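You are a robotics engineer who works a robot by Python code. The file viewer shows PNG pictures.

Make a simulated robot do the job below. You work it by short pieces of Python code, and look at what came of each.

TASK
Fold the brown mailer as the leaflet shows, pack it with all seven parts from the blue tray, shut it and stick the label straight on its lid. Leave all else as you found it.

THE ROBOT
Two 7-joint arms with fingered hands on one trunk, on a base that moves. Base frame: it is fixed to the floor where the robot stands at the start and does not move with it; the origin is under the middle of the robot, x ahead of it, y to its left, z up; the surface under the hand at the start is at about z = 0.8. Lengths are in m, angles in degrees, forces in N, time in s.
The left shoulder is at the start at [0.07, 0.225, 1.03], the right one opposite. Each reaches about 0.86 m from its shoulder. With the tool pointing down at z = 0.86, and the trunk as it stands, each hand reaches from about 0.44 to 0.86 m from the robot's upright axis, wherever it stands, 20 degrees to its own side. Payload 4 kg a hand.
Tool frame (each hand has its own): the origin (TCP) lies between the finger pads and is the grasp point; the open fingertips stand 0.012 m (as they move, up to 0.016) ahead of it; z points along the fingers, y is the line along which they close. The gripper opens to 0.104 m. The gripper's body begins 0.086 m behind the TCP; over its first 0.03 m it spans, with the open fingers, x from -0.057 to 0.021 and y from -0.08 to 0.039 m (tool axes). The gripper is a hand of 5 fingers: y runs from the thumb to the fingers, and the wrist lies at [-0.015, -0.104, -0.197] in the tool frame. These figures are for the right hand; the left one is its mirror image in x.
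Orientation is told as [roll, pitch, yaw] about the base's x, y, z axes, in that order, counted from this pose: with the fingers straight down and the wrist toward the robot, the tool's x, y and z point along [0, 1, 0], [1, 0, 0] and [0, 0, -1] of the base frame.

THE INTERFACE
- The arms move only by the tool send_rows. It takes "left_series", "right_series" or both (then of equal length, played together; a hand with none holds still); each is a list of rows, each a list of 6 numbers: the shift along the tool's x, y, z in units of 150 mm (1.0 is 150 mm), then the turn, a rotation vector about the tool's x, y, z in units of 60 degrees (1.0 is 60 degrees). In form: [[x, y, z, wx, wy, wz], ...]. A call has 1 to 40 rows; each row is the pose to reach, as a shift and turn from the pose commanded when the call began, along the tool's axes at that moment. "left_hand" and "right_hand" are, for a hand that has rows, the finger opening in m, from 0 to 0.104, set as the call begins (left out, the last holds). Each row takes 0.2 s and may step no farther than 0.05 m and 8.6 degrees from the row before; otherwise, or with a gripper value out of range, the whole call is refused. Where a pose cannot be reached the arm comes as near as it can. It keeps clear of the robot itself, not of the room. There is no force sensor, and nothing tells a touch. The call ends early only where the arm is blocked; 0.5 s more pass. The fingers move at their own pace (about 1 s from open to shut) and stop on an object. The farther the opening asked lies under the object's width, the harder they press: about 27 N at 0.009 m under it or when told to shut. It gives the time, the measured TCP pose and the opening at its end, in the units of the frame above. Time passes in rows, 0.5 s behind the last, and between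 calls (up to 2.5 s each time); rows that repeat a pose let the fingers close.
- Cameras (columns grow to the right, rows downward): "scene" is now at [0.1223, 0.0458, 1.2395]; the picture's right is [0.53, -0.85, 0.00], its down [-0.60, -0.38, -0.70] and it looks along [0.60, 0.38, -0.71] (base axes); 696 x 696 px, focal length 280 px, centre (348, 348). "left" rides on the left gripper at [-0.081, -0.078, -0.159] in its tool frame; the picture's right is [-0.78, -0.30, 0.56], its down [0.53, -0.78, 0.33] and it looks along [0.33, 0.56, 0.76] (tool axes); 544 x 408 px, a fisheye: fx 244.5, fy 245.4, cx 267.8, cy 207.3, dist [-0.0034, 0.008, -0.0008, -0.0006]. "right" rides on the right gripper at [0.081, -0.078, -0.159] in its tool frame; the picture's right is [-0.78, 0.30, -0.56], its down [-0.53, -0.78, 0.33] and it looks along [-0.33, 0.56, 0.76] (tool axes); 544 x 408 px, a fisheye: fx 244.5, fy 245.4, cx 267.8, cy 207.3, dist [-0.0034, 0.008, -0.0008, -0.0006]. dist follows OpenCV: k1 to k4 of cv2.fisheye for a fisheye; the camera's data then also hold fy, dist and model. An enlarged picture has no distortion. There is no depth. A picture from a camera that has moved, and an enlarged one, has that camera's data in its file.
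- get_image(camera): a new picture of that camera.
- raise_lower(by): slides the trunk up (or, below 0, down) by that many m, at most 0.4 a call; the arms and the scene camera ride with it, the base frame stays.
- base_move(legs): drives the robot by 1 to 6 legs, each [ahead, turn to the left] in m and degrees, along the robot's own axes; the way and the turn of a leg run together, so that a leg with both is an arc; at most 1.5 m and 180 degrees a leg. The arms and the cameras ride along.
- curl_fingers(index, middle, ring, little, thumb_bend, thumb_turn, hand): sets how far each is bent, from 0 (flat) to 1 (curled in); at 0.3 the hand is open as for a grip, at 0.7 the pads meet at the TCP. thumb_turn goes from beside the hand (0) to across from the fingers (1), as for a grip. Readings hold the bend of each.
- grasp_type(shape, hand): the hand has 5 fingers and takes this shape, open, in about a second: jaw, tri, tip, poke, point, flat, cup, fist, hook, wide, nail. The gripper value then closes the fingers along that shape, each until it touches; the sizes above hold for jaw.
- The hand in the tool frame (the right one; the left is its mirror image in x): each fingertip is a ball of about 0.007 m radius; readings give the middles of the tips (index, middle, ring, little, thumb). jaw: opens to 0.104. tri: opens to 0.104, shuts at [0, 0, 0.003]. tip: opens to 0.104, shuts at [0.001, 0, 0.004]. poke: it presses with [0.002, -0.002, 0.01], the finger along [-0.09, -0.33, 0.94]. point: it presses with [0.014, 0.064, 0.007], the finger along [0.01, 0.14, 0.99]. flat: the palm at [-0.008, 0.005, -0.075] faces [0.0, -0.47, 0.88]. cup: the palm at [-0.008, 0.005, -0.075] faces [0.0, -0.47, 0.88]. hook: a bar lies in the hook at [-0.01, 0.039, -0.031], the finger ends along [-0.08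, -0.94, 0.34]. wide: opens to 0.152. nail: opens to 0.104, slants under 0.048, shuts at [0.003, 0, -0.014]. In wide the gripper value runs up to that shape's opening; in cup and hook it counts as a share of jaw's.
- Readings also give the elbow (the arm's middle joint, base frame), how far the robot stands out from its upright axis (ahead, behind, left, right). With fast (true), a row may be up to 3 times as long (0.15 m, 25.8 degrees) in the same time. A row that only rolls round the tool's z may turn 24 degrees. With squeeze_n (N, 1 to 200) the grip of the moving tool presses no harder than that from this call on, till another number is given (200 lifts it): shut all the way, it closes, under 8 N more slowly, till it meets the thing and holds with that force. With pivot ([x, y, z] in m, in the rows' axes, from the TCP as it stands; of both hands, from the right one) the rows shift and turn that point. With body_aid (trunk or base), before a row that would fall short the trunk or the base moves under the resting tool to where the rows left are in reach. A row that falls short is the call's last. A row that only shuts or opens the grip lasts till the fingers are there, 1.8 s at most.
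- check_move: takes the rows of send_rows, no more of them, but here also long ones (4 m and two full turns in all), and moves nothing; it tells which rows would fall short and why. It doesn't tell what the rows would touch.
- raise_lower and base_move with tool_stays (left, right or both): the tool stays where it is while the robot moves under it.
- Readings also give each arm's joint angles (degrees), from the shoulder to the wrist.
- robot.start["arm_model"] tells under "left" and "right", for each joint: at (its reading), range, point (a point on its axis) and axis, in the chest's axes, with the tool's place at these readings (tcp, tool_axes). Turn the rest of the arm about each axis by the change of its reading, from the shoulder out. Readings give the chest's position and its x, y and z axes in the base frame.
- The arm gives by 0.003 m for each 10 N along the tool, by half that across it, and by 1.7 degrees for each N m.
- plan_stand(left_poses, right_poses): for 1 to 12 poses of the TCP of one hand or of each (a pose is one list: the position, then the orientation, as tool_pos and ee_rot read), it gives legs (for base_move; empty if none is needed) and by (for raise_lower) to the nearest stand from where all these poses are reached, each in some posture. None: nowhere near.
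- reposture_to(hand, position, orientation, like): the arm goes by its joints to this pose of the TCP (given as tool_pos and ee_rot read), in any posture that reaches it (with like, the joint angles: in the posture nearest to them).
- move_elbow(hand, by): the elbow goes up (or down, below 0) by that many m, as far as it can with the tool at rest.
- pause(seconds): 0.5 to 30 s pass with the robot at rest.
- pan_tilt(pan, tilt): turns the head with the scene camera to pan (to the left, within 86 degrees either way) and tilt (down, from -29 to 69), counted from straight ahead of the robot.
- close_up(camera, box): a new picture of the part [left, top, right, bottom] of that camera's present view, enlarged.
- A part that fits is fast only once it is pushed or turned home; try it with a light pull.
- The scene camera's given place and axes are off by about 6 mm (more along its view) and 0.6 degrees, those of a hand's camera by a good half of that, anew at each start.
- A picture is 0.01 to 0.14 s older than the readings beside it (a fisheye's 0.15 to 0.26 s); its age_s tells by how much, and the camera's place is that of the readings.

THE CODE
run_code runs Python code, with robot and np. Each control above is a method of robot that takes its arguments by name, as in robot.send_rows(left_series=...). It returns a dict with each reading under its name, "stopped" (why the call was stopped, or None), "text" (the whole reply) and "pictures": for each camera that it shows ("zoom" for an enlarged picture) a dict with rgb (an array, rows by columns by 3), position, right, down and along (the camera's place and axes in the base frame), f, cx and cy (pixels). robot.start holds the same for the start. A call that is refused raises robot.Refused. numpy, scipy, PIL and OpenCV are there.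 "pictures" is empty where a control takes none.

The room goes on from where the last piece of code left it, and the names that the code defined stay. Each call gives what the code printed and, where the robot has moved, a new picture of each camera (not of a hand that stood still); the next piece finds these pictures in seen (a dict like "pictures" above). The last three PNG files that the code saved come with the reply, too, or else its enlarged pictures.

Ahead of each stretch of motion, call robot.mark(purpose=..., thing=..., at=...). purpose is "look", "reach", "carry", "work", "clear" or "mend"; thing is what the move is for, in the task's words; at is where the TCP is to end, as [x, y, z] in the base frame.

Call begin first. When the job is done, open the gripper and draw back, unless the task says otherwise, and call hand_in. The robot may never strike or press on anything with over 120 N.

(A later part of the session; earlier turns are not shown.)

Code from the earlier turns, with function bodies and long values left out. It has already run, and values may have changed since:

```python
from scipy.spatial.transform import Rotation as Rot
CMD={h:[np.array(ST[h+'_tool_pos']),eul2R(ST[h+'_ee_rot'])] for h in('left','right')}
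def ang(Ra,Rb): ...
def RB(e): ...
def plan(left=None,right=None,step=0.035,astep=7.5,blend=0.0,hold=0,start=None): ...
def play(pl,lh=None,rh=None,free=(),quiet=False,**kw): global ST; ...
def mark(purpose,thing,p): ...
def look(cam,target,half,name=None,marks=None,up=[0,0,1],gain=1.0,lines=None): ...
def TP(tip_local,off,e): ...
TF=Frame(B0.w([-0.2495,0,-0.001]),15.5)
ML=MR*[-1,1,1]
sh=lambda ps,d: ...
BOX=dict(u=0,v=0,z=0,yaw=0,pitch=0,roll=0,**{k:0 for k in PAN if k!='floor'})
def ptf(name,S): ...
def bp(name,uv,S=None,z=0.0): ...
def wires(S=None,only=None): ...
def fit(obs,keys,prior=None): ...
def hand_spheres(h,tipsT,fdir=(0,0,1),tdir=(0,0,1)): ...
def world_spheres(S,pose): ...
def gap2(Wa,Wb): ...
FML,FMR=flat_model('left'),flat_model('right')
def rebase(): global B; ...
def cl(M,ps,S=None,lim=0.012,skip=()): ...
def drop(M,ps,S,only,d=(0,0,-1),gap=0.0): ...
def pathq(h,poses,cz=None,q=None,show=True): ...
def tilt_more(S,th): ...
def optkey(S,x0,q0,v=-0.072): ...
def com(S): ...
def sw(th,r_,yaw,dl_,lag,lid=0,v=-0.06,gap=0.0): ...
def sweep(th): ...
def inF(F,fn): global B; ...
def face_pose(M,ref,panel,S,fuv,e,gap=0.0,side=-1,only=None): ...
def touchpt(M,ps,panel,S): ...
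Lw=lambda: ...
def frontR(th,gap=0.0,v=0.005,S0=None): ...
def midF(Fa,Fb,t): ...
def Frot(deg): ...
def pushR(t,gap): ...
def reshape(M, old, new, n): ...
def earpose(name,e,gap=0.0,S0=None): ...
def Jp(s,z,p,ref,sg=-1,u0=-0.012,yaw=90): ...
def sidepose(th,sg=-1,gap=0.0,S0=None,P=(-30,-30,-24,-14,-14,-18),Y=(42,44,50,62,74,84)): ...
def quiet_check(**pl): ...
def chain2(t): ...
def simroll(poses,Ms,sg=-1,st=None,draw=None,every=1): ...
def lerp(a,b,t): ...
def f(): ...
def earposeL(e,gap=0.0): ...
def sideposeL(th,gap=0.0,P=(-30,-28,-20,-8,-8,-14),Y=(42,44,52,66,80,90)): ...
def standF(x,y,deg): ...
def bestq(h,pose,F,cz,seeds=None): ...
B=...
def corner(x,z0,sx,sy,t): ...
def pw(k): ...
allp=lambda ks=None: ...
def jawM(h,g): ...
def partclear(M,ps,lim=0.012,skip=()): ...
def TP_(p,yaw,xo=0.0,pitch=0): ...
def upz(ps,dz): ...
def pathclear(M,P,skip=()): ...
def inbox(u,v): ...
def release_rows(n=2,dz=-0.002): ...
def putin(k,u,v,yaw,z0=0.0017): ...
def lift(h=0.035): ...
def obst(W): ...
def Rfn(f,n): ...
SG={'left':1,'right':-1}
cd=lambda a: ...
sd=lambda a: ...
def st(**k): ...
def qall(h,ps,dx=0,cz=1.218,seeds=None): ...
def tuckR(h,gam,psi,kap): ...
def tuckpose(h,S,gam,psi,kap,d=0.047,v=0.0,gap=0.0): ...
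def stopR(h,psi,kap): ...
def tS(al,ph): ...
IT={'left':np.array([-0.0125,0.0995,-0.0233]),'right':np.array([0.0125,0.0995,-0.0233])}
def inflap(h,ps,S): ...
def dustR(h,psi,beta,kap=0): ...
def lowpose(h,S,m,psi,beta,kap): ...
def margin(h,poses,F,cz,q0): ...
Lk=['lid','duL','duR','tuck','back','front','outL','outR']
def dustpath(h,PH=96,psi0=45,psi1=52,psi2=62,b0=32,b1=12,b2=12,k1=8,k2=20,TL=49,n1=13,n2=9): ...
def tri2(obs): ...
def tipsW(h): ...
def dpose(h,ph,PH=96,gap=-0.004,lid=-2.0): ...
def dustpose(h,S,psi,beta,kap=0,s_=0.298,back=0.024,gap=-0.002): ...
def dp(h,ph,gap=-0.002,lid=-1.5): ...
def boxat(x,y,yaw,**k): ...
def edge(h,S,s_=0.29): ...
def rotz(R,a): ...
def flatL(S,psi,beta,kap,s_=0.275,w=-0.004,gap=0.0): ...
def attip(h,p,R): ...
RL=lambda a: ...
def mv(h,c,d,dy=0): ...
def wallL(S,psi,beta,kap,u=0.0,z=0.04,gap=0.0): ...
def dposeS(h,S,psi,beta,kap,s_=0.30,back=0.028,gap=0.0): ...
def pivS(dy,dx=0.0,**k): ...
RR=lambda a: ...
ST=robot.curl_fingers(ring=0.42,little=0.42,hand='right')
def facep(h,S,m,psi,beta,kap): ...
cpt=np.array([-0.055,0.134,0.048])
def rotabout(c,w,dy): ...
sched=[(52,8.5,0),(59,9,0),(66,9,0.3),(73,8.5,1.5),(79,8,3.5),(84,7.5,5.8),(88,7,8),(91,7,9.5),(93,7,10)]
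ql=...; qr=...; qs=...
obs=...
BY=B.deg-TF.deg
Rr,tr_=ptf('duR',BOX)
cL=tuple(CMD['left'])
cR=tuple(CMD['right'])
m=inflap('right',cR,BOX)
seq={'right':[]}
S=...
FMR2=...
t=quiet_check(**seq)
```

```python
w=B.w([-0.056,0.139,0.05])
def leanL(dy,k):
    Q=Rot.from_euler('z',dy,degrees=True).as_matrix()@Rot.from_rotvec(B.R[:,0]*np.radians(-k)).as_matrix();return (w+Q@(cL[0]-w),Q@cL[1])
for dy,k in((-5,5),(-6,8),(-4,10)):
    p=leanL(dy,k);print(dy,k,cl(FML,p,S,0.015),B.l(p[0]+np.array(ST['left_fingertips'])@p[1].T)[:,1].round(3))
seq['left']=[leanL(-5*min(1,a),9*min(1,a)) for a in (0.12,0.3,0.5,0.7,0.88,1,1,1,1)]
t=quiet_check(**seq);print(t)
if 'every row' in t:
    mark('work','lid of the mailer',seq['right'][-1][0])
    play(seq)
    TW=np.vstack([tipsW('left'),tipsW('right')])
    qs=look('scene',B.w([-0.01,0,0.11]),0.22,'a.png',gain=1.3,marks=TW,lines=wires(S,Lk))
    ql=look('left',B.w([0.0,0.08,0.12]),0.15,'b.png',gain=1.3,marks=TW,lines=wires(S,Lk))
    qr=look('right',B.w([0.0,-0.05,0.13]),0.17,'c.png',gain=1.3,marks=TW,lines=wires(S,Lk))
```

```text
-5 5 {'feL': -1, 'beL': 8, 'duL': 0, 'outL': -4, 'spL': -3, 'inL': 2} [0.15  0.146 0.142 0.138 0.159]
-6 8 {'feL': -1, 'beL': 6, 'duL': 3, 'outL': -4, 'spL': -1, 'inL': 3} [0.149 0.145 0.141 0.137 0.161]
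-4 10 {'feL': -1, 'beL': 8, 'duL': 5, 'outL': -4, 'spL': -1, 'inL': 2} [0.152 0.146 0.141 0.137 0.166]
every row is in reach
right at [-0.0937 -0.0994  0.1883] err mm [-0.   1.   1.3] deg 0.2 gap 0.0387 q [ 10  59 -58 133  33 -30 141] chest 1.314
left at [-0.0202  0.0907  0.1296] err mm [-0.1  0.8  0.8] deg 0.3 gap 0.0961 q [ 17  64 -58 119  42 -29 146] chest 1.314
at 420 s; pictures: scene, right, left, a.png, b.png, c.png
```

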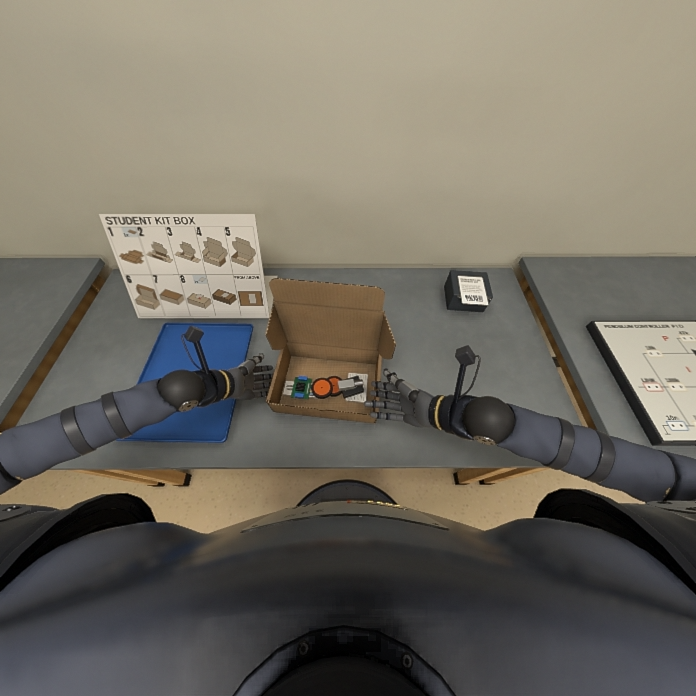

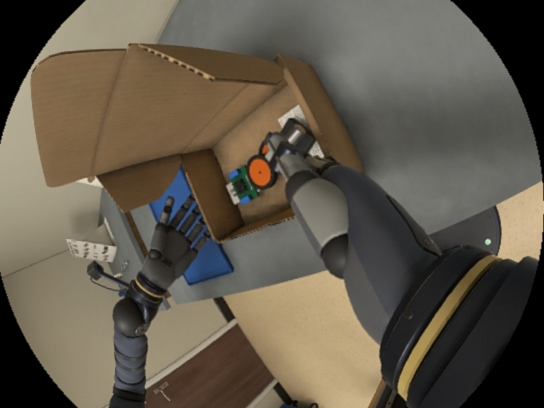

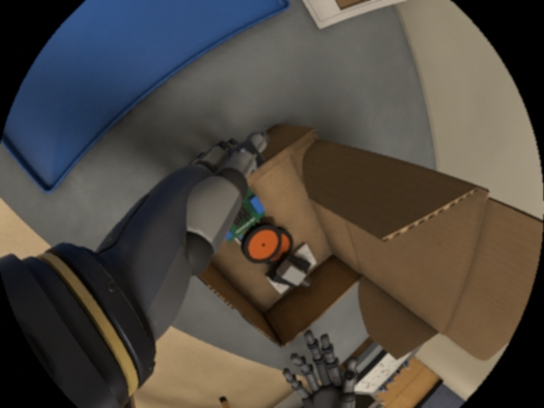

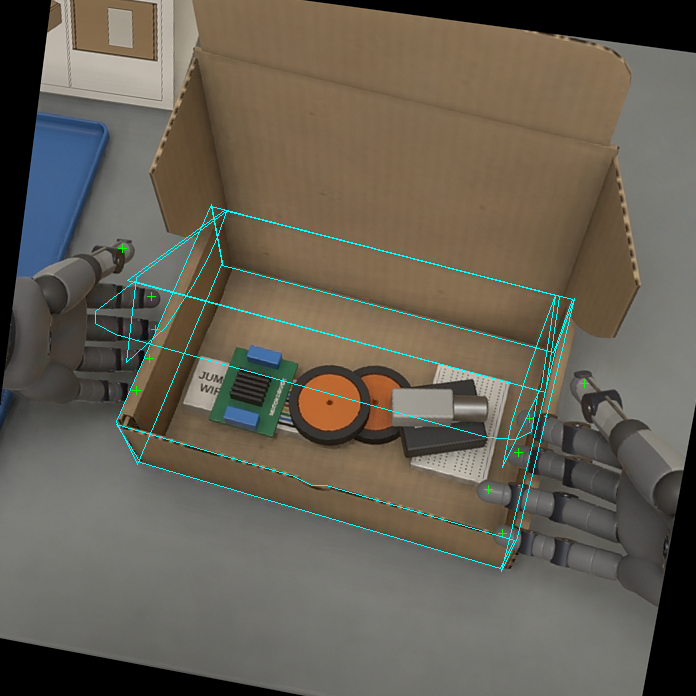

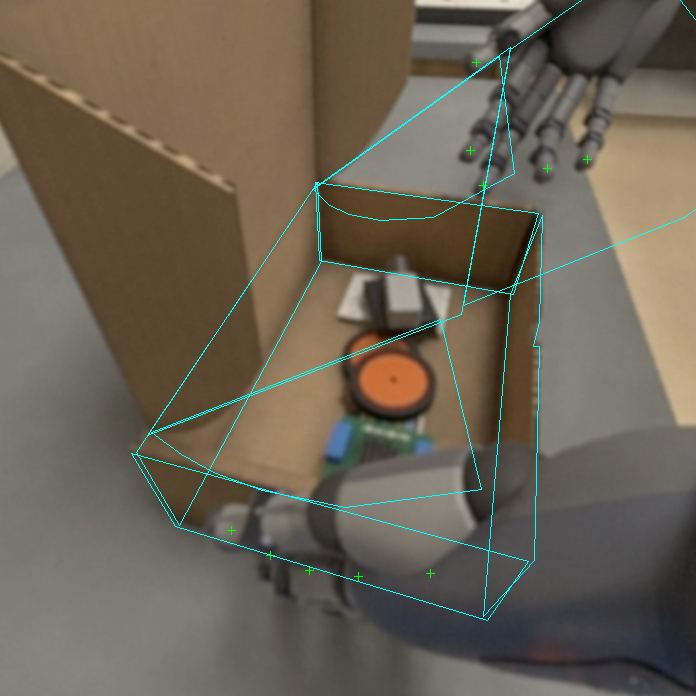

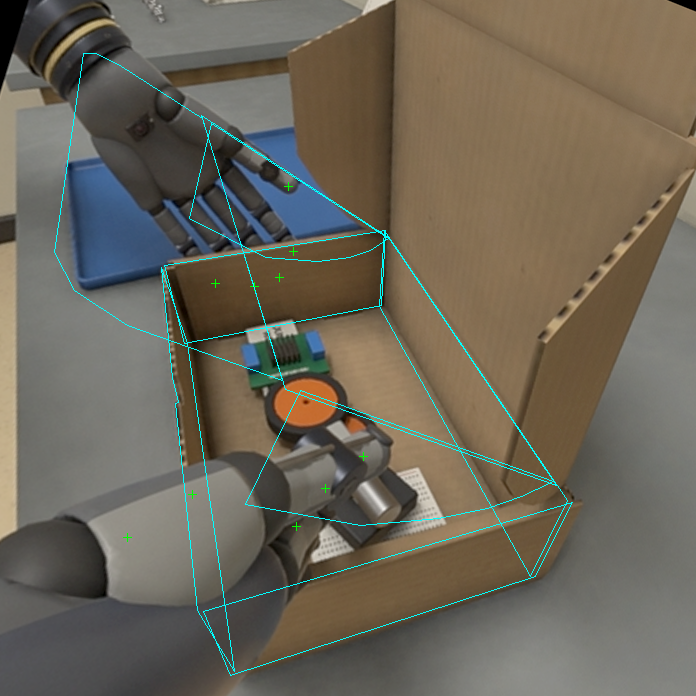

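```python
qs=look('scene',B.w([0.04,0,0.14]),0.25,'a.png',gain=1.3)
ql=look('left',B.w([0.05,0.0,0.16]),0.2,'b.png',gain=1.3)
qr=look('right',B.w([0.06,0.0,0.17]),0.22,'c.png',gain=1.3)
```

```text
at 420 s; pictures: a.png, b.png, c.png
```

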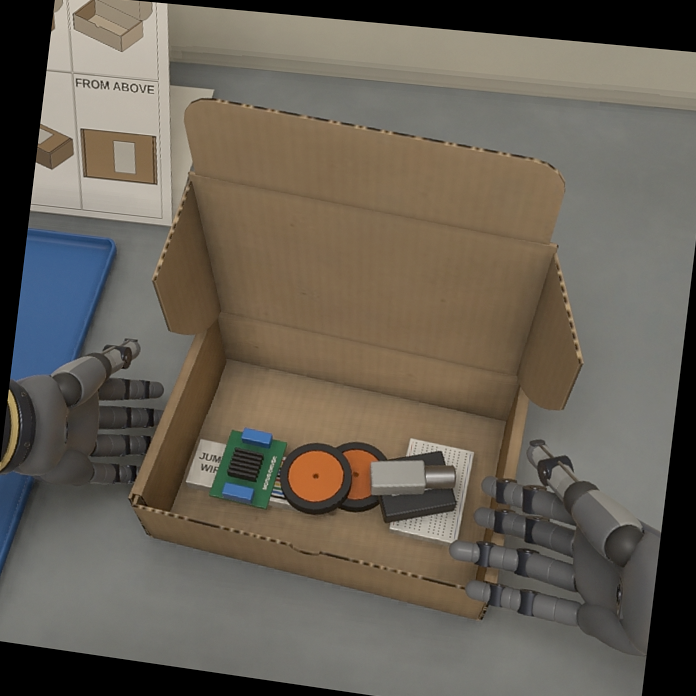

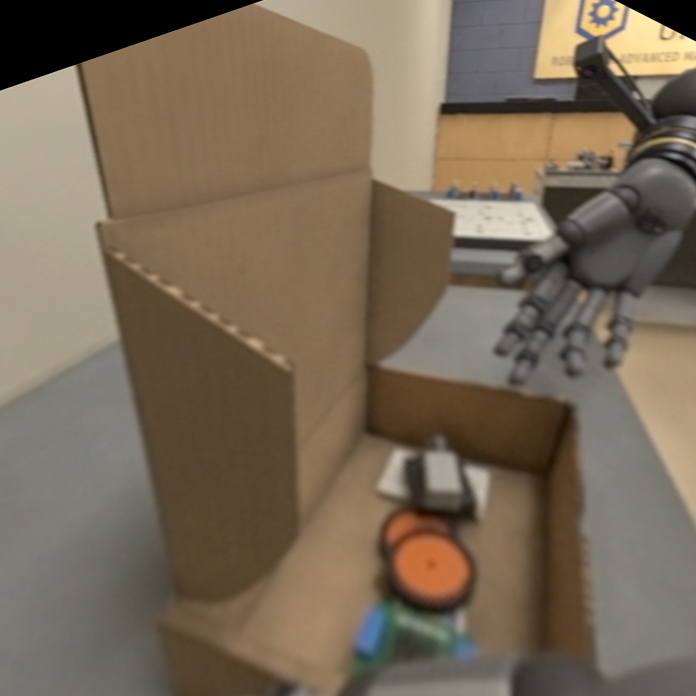

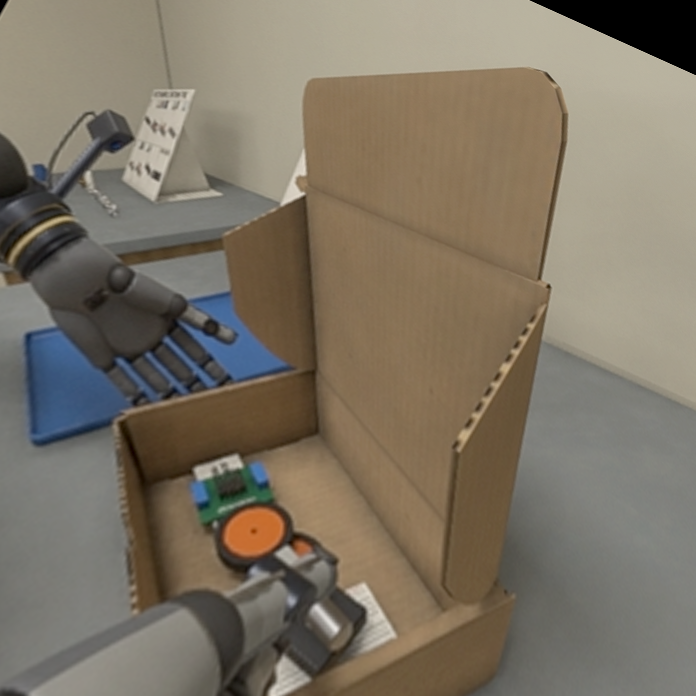

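```python
obs=[(qs,154,281,'duL',(0.303,0.1885)),(qs,169,330,'duL',(0.238,0.1885)),(qs,581,364,'duR',(0.303,-0.1885)),(qs,563,409,'duR',(0.238,-0.1885)),(qs,212,99,'tuck',(0.405,0.097)),(qs,538,160,'tuck',(0.405,-0.097)),(qs,189,173,'lid',(0.334,0.1215)),(qs,557,244,'lid',(0.334,-0.1215)),
(qs,130,501,'front',(-0.1645,0.131)),(qs,153,537,'front',(-0.0865,0.131)),(qs,483,618,'front',(-0.0865,-0.131)),(qs,219,313,'lid',(0.165,0.1215)),(qs,518,376,'lid',(0.165,-0.1215)),
(ql,455,213,'duR',(0.303,-0.1885)),(ql,448,286,'duR',(0.238,-0.1885)),(ql,575,403,'front',(-0.1645,-0.131)),(ql,291,369,'duL',(0.303,0.1885)),(ql,298,529,'duL',(0.238,0.1885)),(ql,371,168,'lid',(0.334,-0.1215)),(ql,97,224,'lid',(0.334,0.1215)),(ql,367,364,'lid',(0.165,-0.1215)),
(qr,223,236,'duL',(0.303,0.1885)),(qr,115,418,'front',(-0.1645,0.131)),(qr,549,286,'lid',(0.334,-0.1215)),(qr,457,448,'duR',(0.303,-0.1885)),(qr,447,592,'duR',(0.238,-0.1885)),(qr,316,371,'lid',(0.165,0.1215))]
BOX.update(duR=62,back=87,lid=3)
fit(obs,['u','v','yaw','back','lid','duL','duR','tuck'])
rebase();BY=B.deg-TF.deg;print(TF.l(B.w([0,0,0])),BY)
look('scene',B.w([0.08,-0.128,0.083]),0.03,'a.png',gain=1.6)
look('right',B.w([0.07,-0.128,0.083]),0.03,'b.png',gain=1.6)
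look('right',B.w([0.07,0.125,0.083]),0.035,'c.png',gain=1.6)
```

```text
{'u': 0.0019, 'v': -0.0031, 'yaw': 0.0, 'back': 92.6, 'lid': -2.1, 'duL': 83.3, 'duR': 62.6, 'tuck': 0.9} res mm [2.4 1.4 2.6 0.8 0.2 0.5 1.8 0.2 1.8 1.1 3.9 1.7 1.7 0.6 4.8 1.1 0.6 3.7 1.3 0.9 5.5 1.5 1.9 3.6 2.8 1.7 4.7]
[0.2026 0.0547 0.001 ] -7.027653789794664
at 420 s; pictures: a.png, b.png, c.png
```

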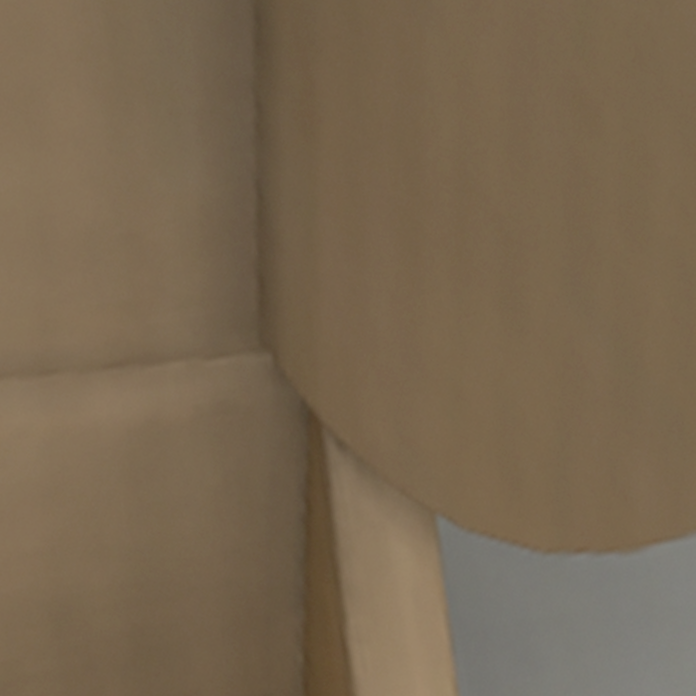

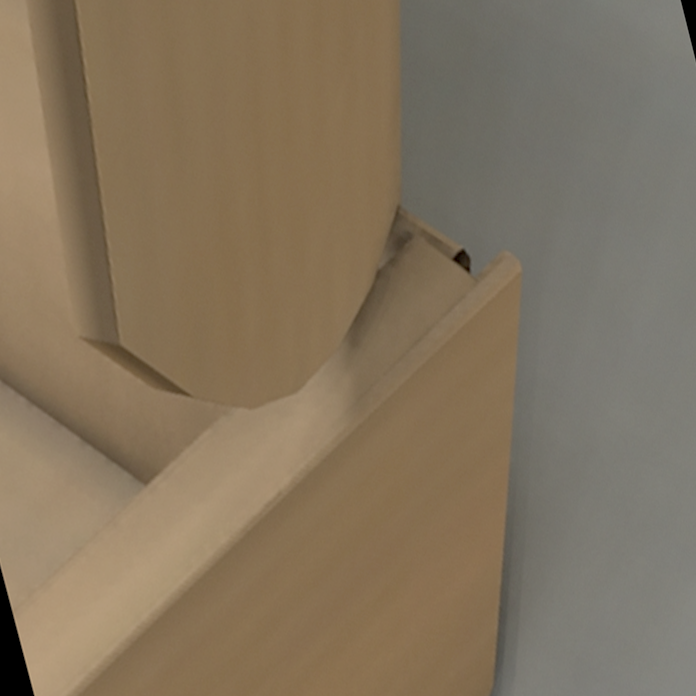

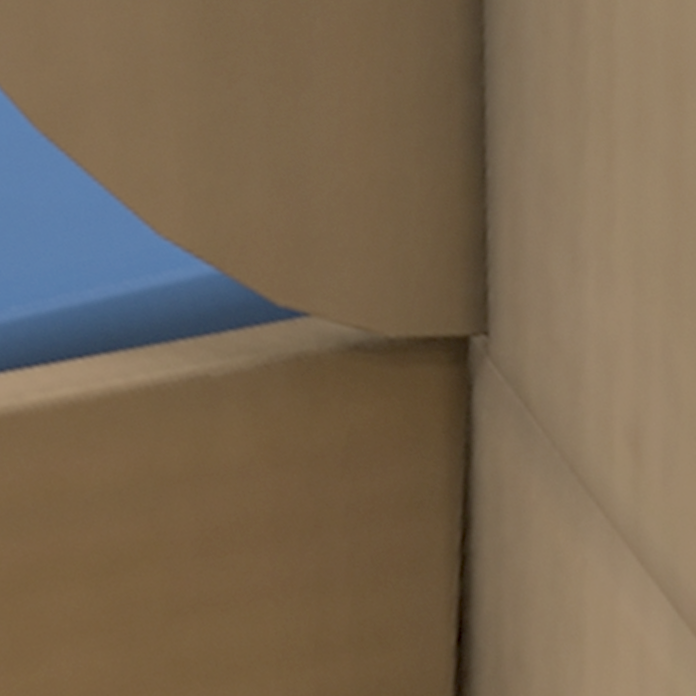

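```python
cL=tuple(CMD['left']);cR=tuple(CMD['right'])
JI=np.array([0.006,0.059,0.003]);JR=jawM('right',0.104)
def supR(psi,beta,roll=0):
    f=np.array([cd(psi)*cd(beta),-cd(psi)*sd(beta),-sd(psi)]);n=np.array([0,0,-1.])+np.tan(np.radians(roll))*np.array([-sd(beta),-cd(beta),0]);return Rfn(f,n)
SUP=drop(FML,TP([0.04,-0.02,0.212],ML,supR(9,24,8)),BOX,['lid'],d=(1,0,0))
print('support',B.l(SUP[0]+np.array(ST['left_fingertips'])@SUP[1].T).round(3).tolist(),cl(FML,SUP,st(tuck=97),0.02),qall('left',SUP,0,1.314)[:2])
def pushp(ph,d,e,v=-0.045,lid=0.0,gap=0.0):
    S=st(tuck=ph,lid=BOX['lid']+lid);return (bp('tuck',(0.334+d,v),S,-0.0016-0.007-gap)[0]-RB(e)@JI,RB(e)),S
for yaw,pit in((30,8),(40,8),(40,0)):
  for ph in(0,45,96):
    p,S=pushp(ph,0.054,[0,pit,yaw]);print(yaw,pit,ph,cl(JR,p,S,0.012),'hands %.3f'%gap2(world_spheres(JR,p),world_spheres(FML,SUP)),qall('right',p,0,1.314)[:1])
```

```text
support [[0.05, -0.036, 0.216], [0.069, -0.02, 0.212], [0.068, 0.003, 0.211], [0.052, 0.033, 0.21], [-0.001, -0.045, 0.229]] {'lid': 0, 'tuck': 3} [(13, [28, 47, -69, 131, 1, -52, 63], [-0.29, 0.38, 0.31]), (13, [24, 46, -64, 131, 2, -52, 58], [-0.31, 0.37, 0.3])]
30 8 0 {'tuck': -1} hands 0.073 [(25, [91, 33, -90, 119, 65, -77, 65], [-0.02, -0.44, 0.52])]
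30 8 45 {'tuck': -4} hands 0.052 [(18, [92, 33, -92, 126, 63, -79, 73], [-0.02, -0.44, 0.52])]
30 8 96 {'tuck': -6} hands 0.014 [(15, [84, 32, -93, 129, 54, -81, 77], [-0.02, -0.44, 0.48])]
40 8 0 {'tuck': -1} hands 0.073 [(27, [88, 36, -86, 117, 68, -74, 51], [-0.03, -0.46, 0.51])]
40 8 45 {'tuck': -4} hands 0.052 [(19, [88, 36, -88, 125, 64, -75, 58], [-0.03, -0.46, 0.5])]
40 8 96 {'tuck': -6} hands 0.014 [(16, [80, 36, -89, 128, 55, -76, 62], [-0.03, -0.46, 0.47])]
40 0 0 {'tuck': 0} hands 0.073 [(21, [81, 40, -83, 123, 56, -72, 54], [-0.04, -0.48, 0.48])]
40 0 45 {'tuck': -3} hands 0.052 [(13, [80, 40, -85, 131, 52, -74, 61], [-0.04, -0.48, 0.47])]
40 0 96 {'tuck': -6} hands 0.014 [(11, [71, 39, -85, 133, 42, -76, 62], [-0.05, -0.47, 0.43])]
at 420 s; pictures: none, as the robot has not moved
```

```python
E_=[0,6,35]
P0=pushp(0,0.056,E_,gap=0.008)[0]
RW=[sh(lerp(cR,P0,0.45),[-0.005,-0.085,0.03]),sh(P0,[0.004,-0.125,0.0]),P0]
SUPg=sh(SUP,[-0.004,0,0])
LW=[sh(lerp(cL,SUP,0.18),[-0.03,0.03,0.07]),sh(lerp(cL,SUP,0.7),[-0.06,0.015,0.035]),sh(SUP,[-0.04,0.008,0]),SUPg]
pa=plan(left=LW,right=RW,step=0.04,blend=0.025);print(len(pa['left']),quiet_check(**pa))
for l,r in zip(pa['left'],pa['right']): print(cl(FML,l,BOX,0.02),cl(JR,r,BOX,0.02),'%.3f'%gap2(world_spheres(FML,l),world_spheres(JR,r)))
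print(cl(JR,cR,BOX,0.03))
for h in SG: pathq(h,pa[h][::3])
```

```text
20 every row is in reach
{'feL': 8, 'beL': 15, 'outL': 5, 'spL': 6, 'inL': 12} {} 0.232
{'outL': 18, 'spL': 18} {} 0.251
{} {} 0.267
{} {'duR': 17} 0.279
{} {'duR': 10} 0.279
{'duL': 11} {'duR': 11} 0.275
{'duL': 5} {'duR': 17} 0.271
{'duL': -7} {} 0.264
{'duL': -7} {} 0.253
{'duL': 0} {} 0.242
{'duL': -1} {} 0.232
{'duL': 11} {} 0.224
{} {} 0.217
{} {} 0.210
{} {} 0.205
{} {} 0.194
{} {'tuck': 18} 0.158
{} {'tuck': 10} 0.122
{} {'tuck': 9} 0.094
{'lid': 4} {'tuck': 8} 0.080
{'front': 29, 'outR': 29, 'spR': 29, 'inR': 30}
[ 13  64 -51 121  44 -31 141] er 0.000 mg 22 elbow [-0.37  0.43  0.36]
[ 12  73 -47 134  41 -36 132] er 0.000 mg 10 elbow [-0.38  0.45  0.41]
[ 12  70 -47 137  30 -41 120] er 0.000 mg 7 elbow [-0.38  0.44  0.39]
[ 12  66 -50 140  19 -47 106] er 0.000 mg 4 elbow [-0.37  0.43  0.37]
[ 13  61 -55 142   9 -51  92] er 0.000 mg 2 elbow [-0.37  0.42  0.35]
[ 17  55 -62 139   1 -53  76] er 0.000 mg 4 elbow [-0.35  0.4   0.32]
[ 23  49 -67 134  -2 -52  62] er 0.000 mg 10 elbow [-0.32  0.38  0.31]
[ 10  59 -55 134  39 -32 133] er 0.000 mg 10 elbow [-0.25 -0.58  0.34]
[ 29  67 -59 136  59 -40 110] er 0.000 mg 8 elbow [-0.21 -0.6   0.39]
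[ 44  69 -58 134  73 -52  88] er 0.000 mg 9 elbow [-0.19 -0.6   0.43]
[ 53  65 -58 131  74 -65  71] er 0.000 mg 13 elbow [-0.16 -0.59  0.43]
[ 62  60 -61 128  71 -74  55] er 0.000 mg 16 elbow [-0.13 -0.57  0.44]
[ 69  56 -65 126  66 -78  40] er 0.000 mg 18 elbow [-0.11 -0.55  0.45]
[ 75  37 -72 120  59 -84  51] er 0.000 mg 24 elbow [-0.04 -0.46  0.45]
at 420 s; pictures: scene
```

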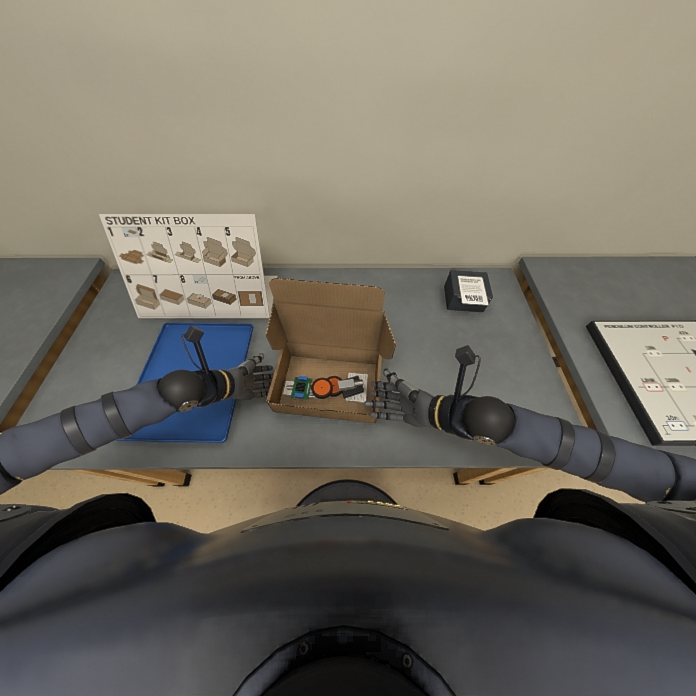

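```python
viaL=lambda p,a:TP(p,ML,lerp(cL,SUP,a)[1])
LW=[viaL([-0.018,0.163,0.105],0.04),viaL([-0.028,0.115,0.125],0.16),viaL([-0.005,0.035,0.16],0.48),viaL([0.038,-0.012,0.202],0.87),SUPg]
RW=[sh(lerp(cR,P0,0.45),[-0.015,-0.085,0.045]),sh(P0,[0.006,-0.125,0.0]),P0]
pa=plan(left=LW,right=RW,step=0.042,astep=7.8,blend=0.025);print(len(pa['left']),quiet_check(**pa))
o={}
for l,r in zip(pa['left'],pa['right']): print(cl(FML,l,BOX,0.02),cl(JR,r,BOX,0.02))
pathq('left',pa['left'][::3]);
```

```text
20 every row is in reach
{'front': 20, 'feL': 7, 'beL': 15, 'outL': 4, 'spL': 4, 'inL': 10} {}
{'feL': 19, 'outL': 15, 'spL': 15} {}
{'outL': 20, 'spL': 20} {}
{'duL': 19} {}
{} {'duR': 19}
{} {}
{} {}
{} {}
{} {}
{} {}
{} {}
{} {}
{} {}
{} {}
{} {}
{} {}
{} {'tuck': 19}
{} {'tuck': 10}
{'lid': 10} {'tuck': 9}
{'lid': 4} {'tuck': 8}
[ 12  65 -51 122  45 -31 142] er 0.000 mg 21 elbow [-0.37  0.43  0.37]
[  6  65 -43 137  33 -44 140] er 0.000 mg 6 elbow [-0.39  0.43  0.36]
[  6  54 -47 140  20 -56 125] er 0.000 mg 3 elbow [-0.38  0.39  0.31]
[  9  46 -55 141   8 -63 110] er 0.000 mg 3 elbow [-0.36  0.36  0.28]
[ 14  46 -60 139   3 -62  95] er 0.000 mg 5 elbow [-0.34  0.36  0.28]
[ 19  46 -65 136  -1 -59  80] er 0.000 mg 7 elbow [-0.32  0.37  0.29]
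[ 26  48 -69 132   0 -54  65] er 0.000 mg 11 elbow [-0.3   0.38  0.31]
at 420 s; pictures: scene
```

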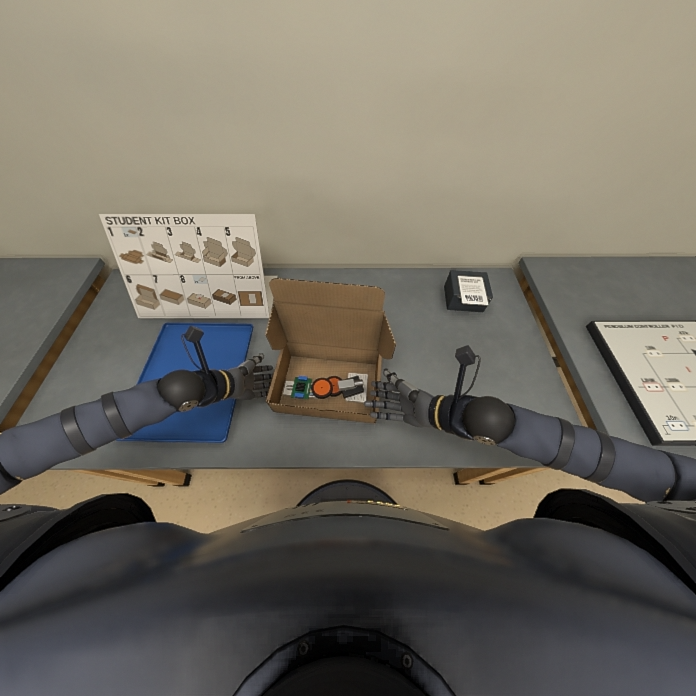

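```python
mark('reach','tuck flap of the mailer',P0[0])
ST=robot.grasp_type(shape='jaw',hand='right')
play(pa,rh=0.104)
print(ST['right_fingertips'])
TW=np.vstack([tipsW('left'),tipsW('right')]);print(B.l(TW).round(3))
qs=look('scene',B.w([0.06,0,0.2]),0.22,'a.png',gain=1.3,marks=TW,lines=wires(BOX,Lk))
ql=look('left',B.w([0.08,-0.02,0.24]),0.15,'b.png',gain=1.3,marks=TW,lines=wires(BOX,Lk))
qr=look('right',B.w([0.08,-0.04,0.27]),0.12,'c.png',gain=1.3,marks=TW,lines=wires(BOX,Lk))
```

```text
left at [-0.0291 -0.0013  0.1611] err mm [ 0.1 -0.9 -0.5] deg 0.4 gap 0.0961 q [ 41  50 -84 132  -4 -52  74] chest 1.314
right at [ 0.053  -0.0839  0.3134] err mm [ 0.7 -0.5  1.5] deg 0.3 gap 0.095 q [ 74  33 -71 118  58 -86  51] chest 1.314
[[0.0059, 0.0586, 0.0028], [-0.0108, 0.0588, 0.0039], [-0.0266, 0.0589, 0.0002], [-0.0434, 0.0575, -0.0193], [-0.0005, -0.0588, 0.0014]]
[[ 0.046 -0.037  0.216]
 [ 0.065 -0.021  0.212]
 [ 0.065  0.002  0.21 ]
 [ 0.052  0.033  0.211]
 [-0.005 -0.046  0.229]
 [ 0.097 -0.046  0.304]
 [ 0.107 -0.06   0.303]
 [ 0.116 -0.072  0.307]
 [ 0.126 -0.086  0.327]
 [ 0.005 -0.118  0.318]]
at 428 s; pictures: scene, right, left, a.png, b.png, c.png
```

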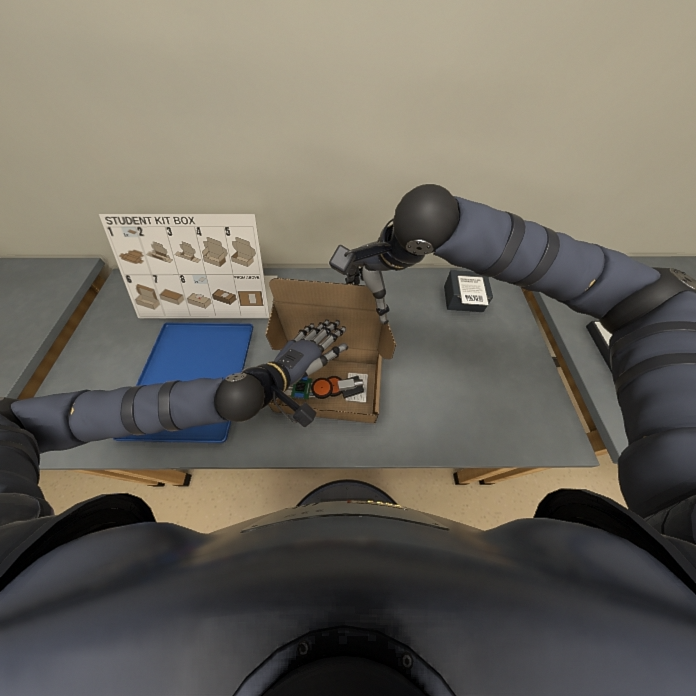

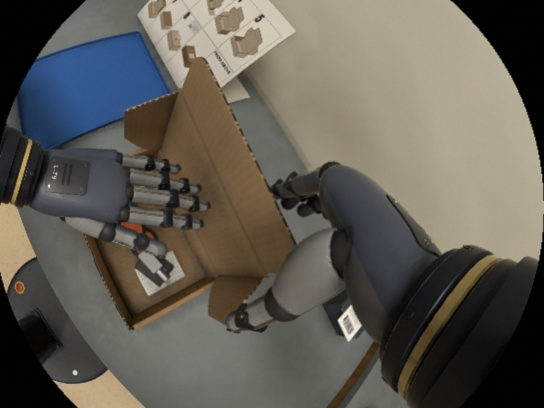

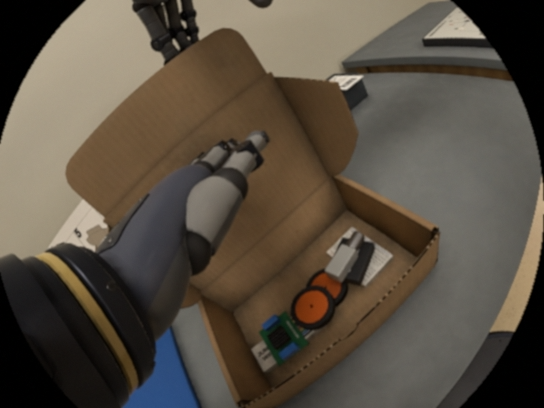

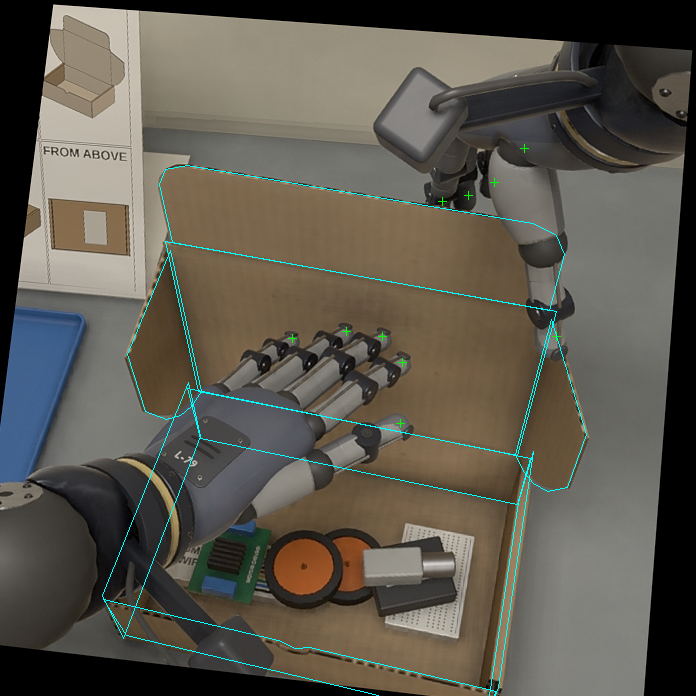

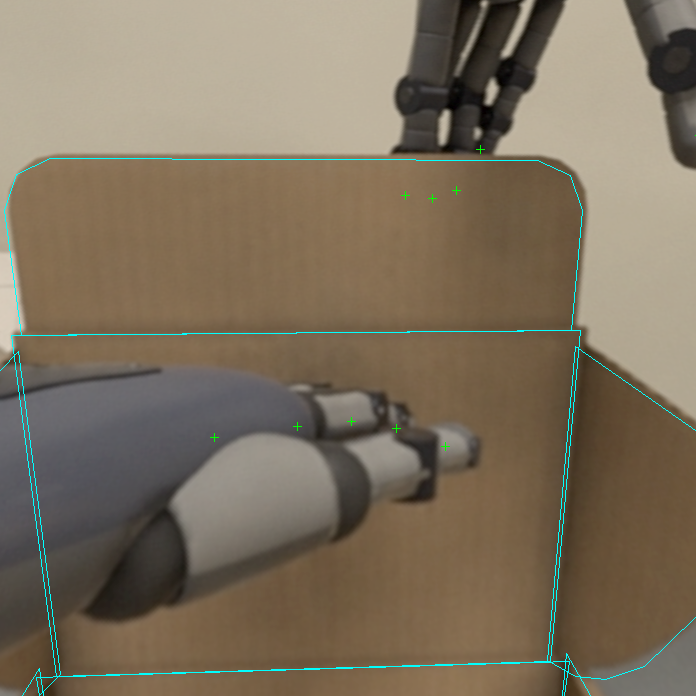

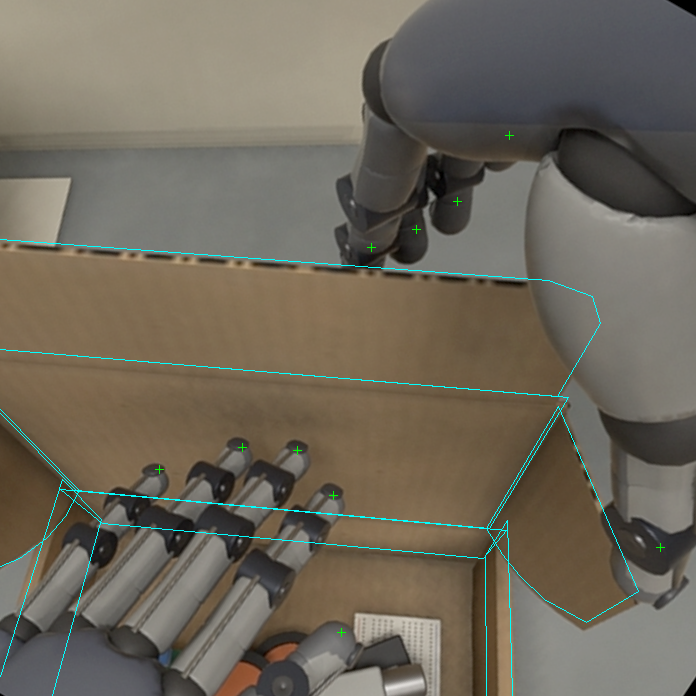

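```python
SUP2=sh(SUP,[0.004,0,0]);cL=tuple(CMD['left'])
phs=[(0,0.002),(7,0),(17,0),(28,0),(39,0),(49,0),(56,0)]
seq={'right':[pushp(ph,0.055,E_,gap=g,lid=min(1.5,ph/20))[0] for ph,g in phs],'left':[lerp(cL,SUP2,0.7)]+[SUP2]*6}
t=quiet_check(**seq);print(t)
if 'every row' in t:
    mark('work','tuck flap of the mailer',pushp(96,0.055,E_)[0][0])
    play(seq)
    S=pushp(56,0.055,E_,lid=1.5)[1];TW=np.vstack([tipsW('left'),tipsW('right')]);print(B.l(TW).round(3))
    qs=look('scene',B.w([0.04,0,0.16]),0.24,'a.png',gain=1.3,marks=TW,lines=wires(S,Lk))
    ql=look('left',B.w([0.06,-0.03,0.22]),0.17,'b.png',gain=1.3,marks=TW,lines=wires(S,Lk))
    qr=look('right',B.w([0.05,-0.04,0.24]),0.14,'c.png',gain=1.3,marks=TW,lines=wires(S,Lk))
```

```text
every row is in reach
right at [-0.0094 -0.0827  0.2969] err mm [0.5 0.7 5.5] deg 0.8 gap 0.0969 q [ 71  33 -74 129  53 -90  62] chest 1.314
left at [-0.0244 -0.0025  0.1614] err mm [-3.3 -2.1 -0.2] deg 0.6 gap 0.0961 q [ 41  50 -84 130  -3 -51  74] chest 1.314
[[ 0.05  -0.039  0.216]
 [ 0.067 -0.025  0.206]
 [ 0.069 -0.001  0.209]
 [ 0.056  0.032  0.211]
 [-0.001 -0.047  0.229]
 [ 0.037 -0.043  0.289]
 [ 0.045 -0.059  0.287]
 [ 0.054 -0.071  0.291]
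 [ 0.064 -0.085  0.311]
 [-0.057 -0.116  0.301]]
at 435 s; pictures: scene, right, left, a.png, b.png, c.png
```

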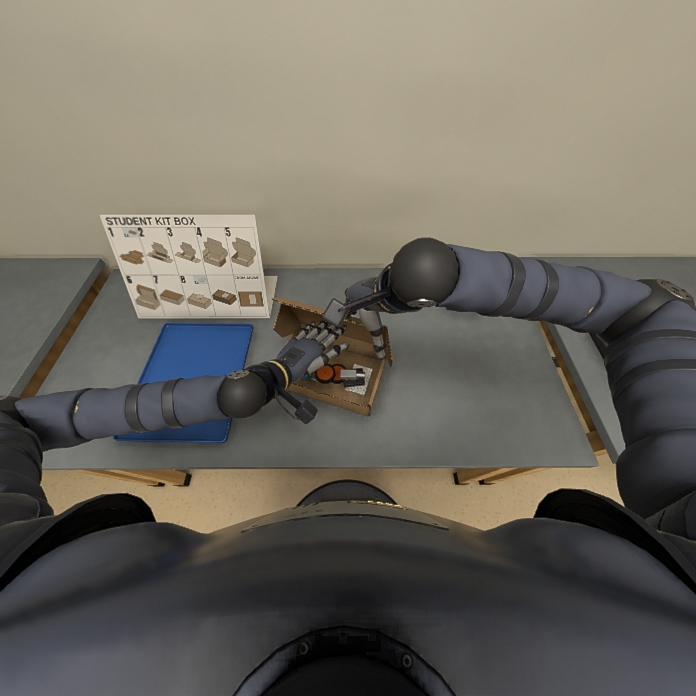

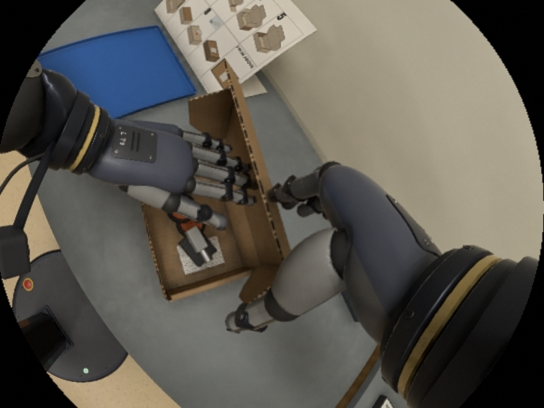

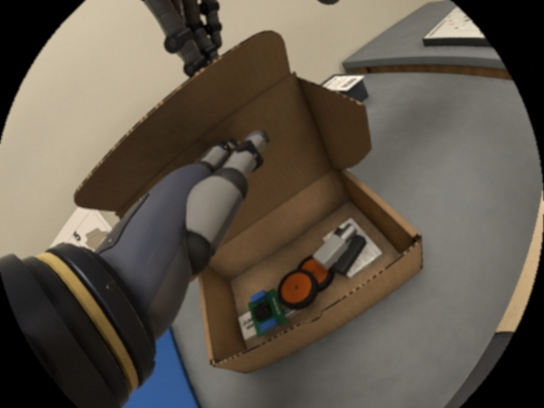

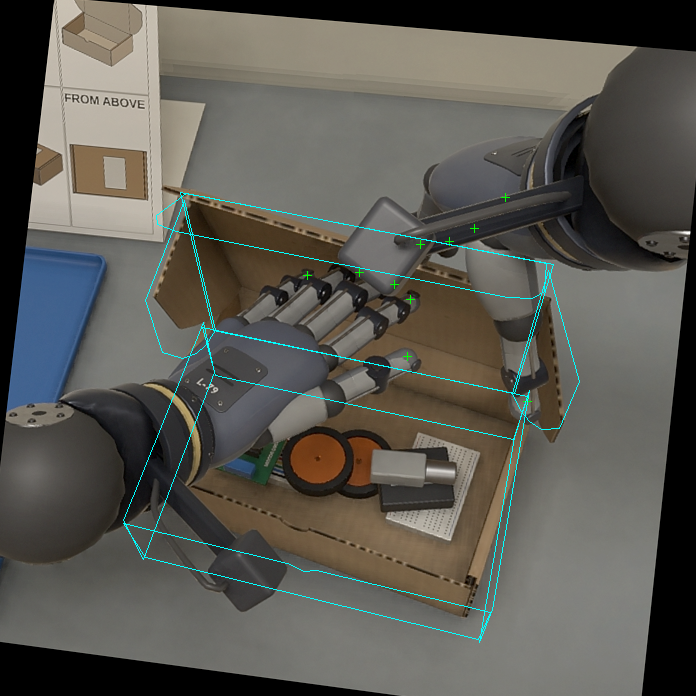

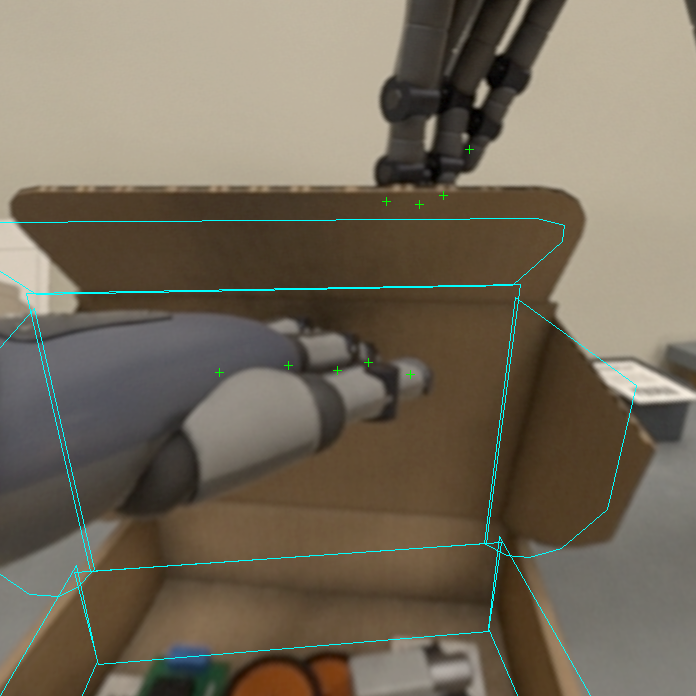

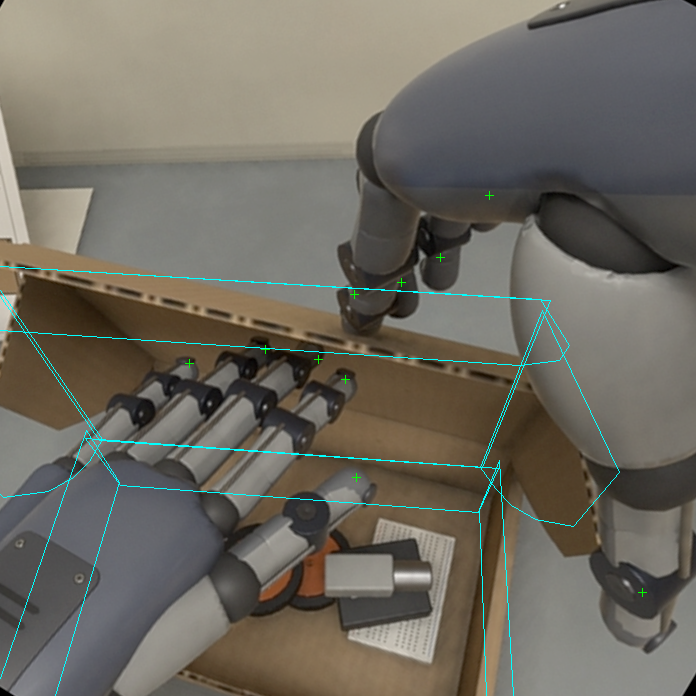

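```python
print(ST['text'][:400])
qs=look('scene',B.w([0.05,0,0.14]),0.25,'a.png',gain=1.4)
ql=look('left',B.w([0.04,-0.02,0.16]),0.27,'b.png',gain=1.5)
qr=look('right',B.w([0.03,0.02,0.18]),0.22,'c.png',gain=1.4)
```

```text
time_s: 431.9
left_tool_pos: [0.4273, 0.3528, 0.9609]
left_ee_rot: [-8.6, -18.6, -12.1]
left_finger_gap: 0.0961
left_shape: flat
left_bend: [0.0, 0.02, 0.0, 0.0, 0.32, 0.0]
left_fingertips: [[-0.0115, 0.0959, -0.0236], [0.009, 0.1029, -0.0139], [0.0315, 0.0972, -0.0224], [0.0558, 0.0762, -0.0355], [-0.0409, 0.0574, -0.0466]]
left_joint angles: [41.2, 49.6, -83.8, 130.4, -2.7, -51.3, 73.9]
left_elb
at 439 s; pictures: a.png, b.png, c.png
```

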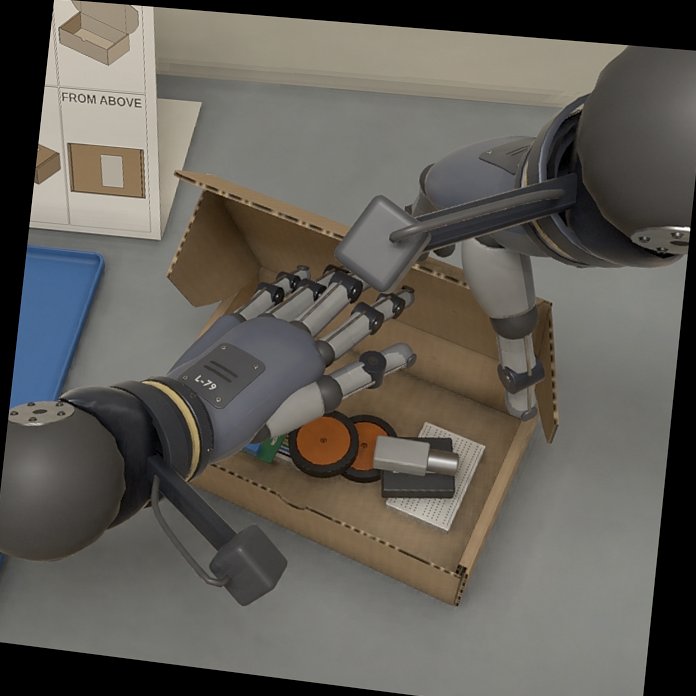

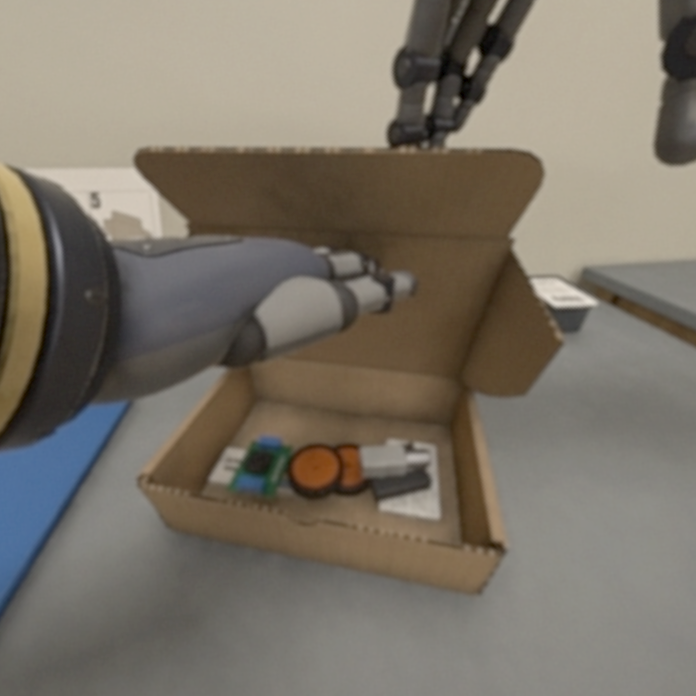

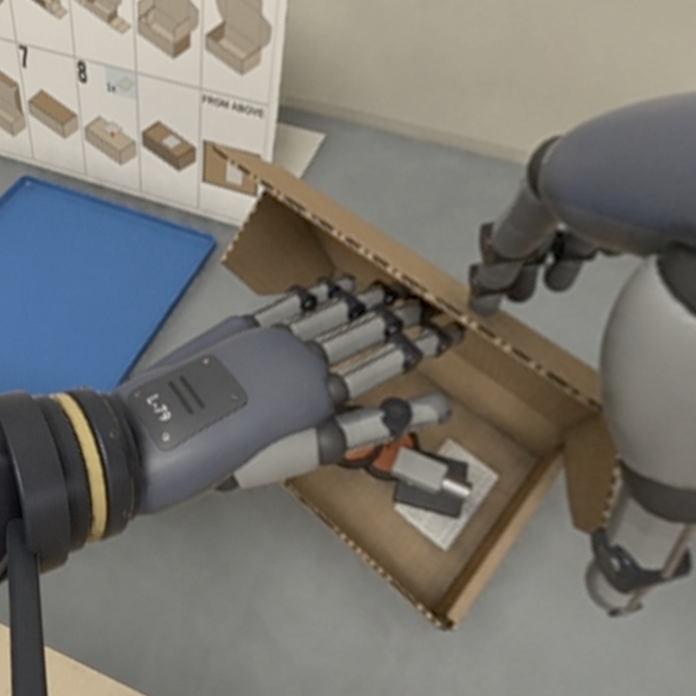

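```python
obs=[(qs,168,276,'duL',(0.303,0.1885)),(qs,194,307,'duL',(0.238,0.1885)),(qs,553,442,'duR',(0.238,-0.1885)),(qs,552,303,'lid',(0.334,-0.1215)),(qs,468,574,'front',(-0.1645,-0.131)),(qs,457,605,'front',(-0.0865,-0.131)),(qs,302,507,'front',(-0.154,0)),(qs,186,176,'tuck',(0.405,0.097)),
(ql,138,482,'front',(-0.1645,0.131)),(ql,506,550,'front',(-0.1645,-0.131)),(ql,481,591,'front',(-0.0865,-0.131)),(ql,168,529,'front',(-0.0865,0.131)),(ql,562,336,'duR',(0.303,-0.1885)),(ql,526,394,'duR',(0.238,-0.1885)),(ql,512,238,'lid',(0.334,-0.1215)),(ql,187,233,'lid',(0.334,0.1215)),(ql,163,150,'tuck',(0.405,0.097)),(ql,512,150,'tuck',(0.405,-0.097)),
(qr,222,260,'duL',(0.303,0.1885)),(qr,258,295,'duL',(0.238,0.1885)),(qr,448,629,'front',(-0.1645,-0.131)),(qr,578,535,'duR',(0.238,-0.1885))]
BOX.update(back=91,lid=15,tuck=25,u=0.04,yaw=-10)
fit(obs,['u','v','yaw','lid','duL','duR','tuck'])
rebase();BY=B.deg-TF.deg;print(TF.l(B.w([0,0,0])),BY)
Rr,tr_=ptf('tuck',BOX);print(((B.l(tipsW('right'))-tr_)@Rr).round(3))
Rr,tr_=ptf('lid',BOX);print(((B.l(tipsW('left'))-tr_)@Rr).round(3))
```

```text
{'u': 0.0433, 'v': -0.0057, 'yaw': -12.6, 'lid': 17.6, 'duL': 80.6, 'duR': 61.3, 'tuck': 21.1} res mm [1.4 2.9 2.4 3.7 2.6 0.7 3.3 7.3 4.  1.7 4.5 5.9 4.4 2.7 2.2 4.5 7.6 1.6 1.7 2.8 4.  9.8]
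[0.2448 0.0438 0.001 ] -19.670268259204082
[[ 0.393 -0.038 -0.011]
 [ 0.384 -0.051 -0.018]
 [ 0.379 -0.062 -0.03 ]
 [ 0.386 -0.073 -0.052]
 [ 0.45  -0.13   0.04 ]]
[[ 0.318 -0.031  0.022]
 [ 0.305 -0.014  0.013]
 [ 0.309  0.01   0.016]
 [ 0.317  0.039  0.033]
 [ 0.347 -0.05   0.064]]
at 439 s; pictures: none, as the robot has not moved
```

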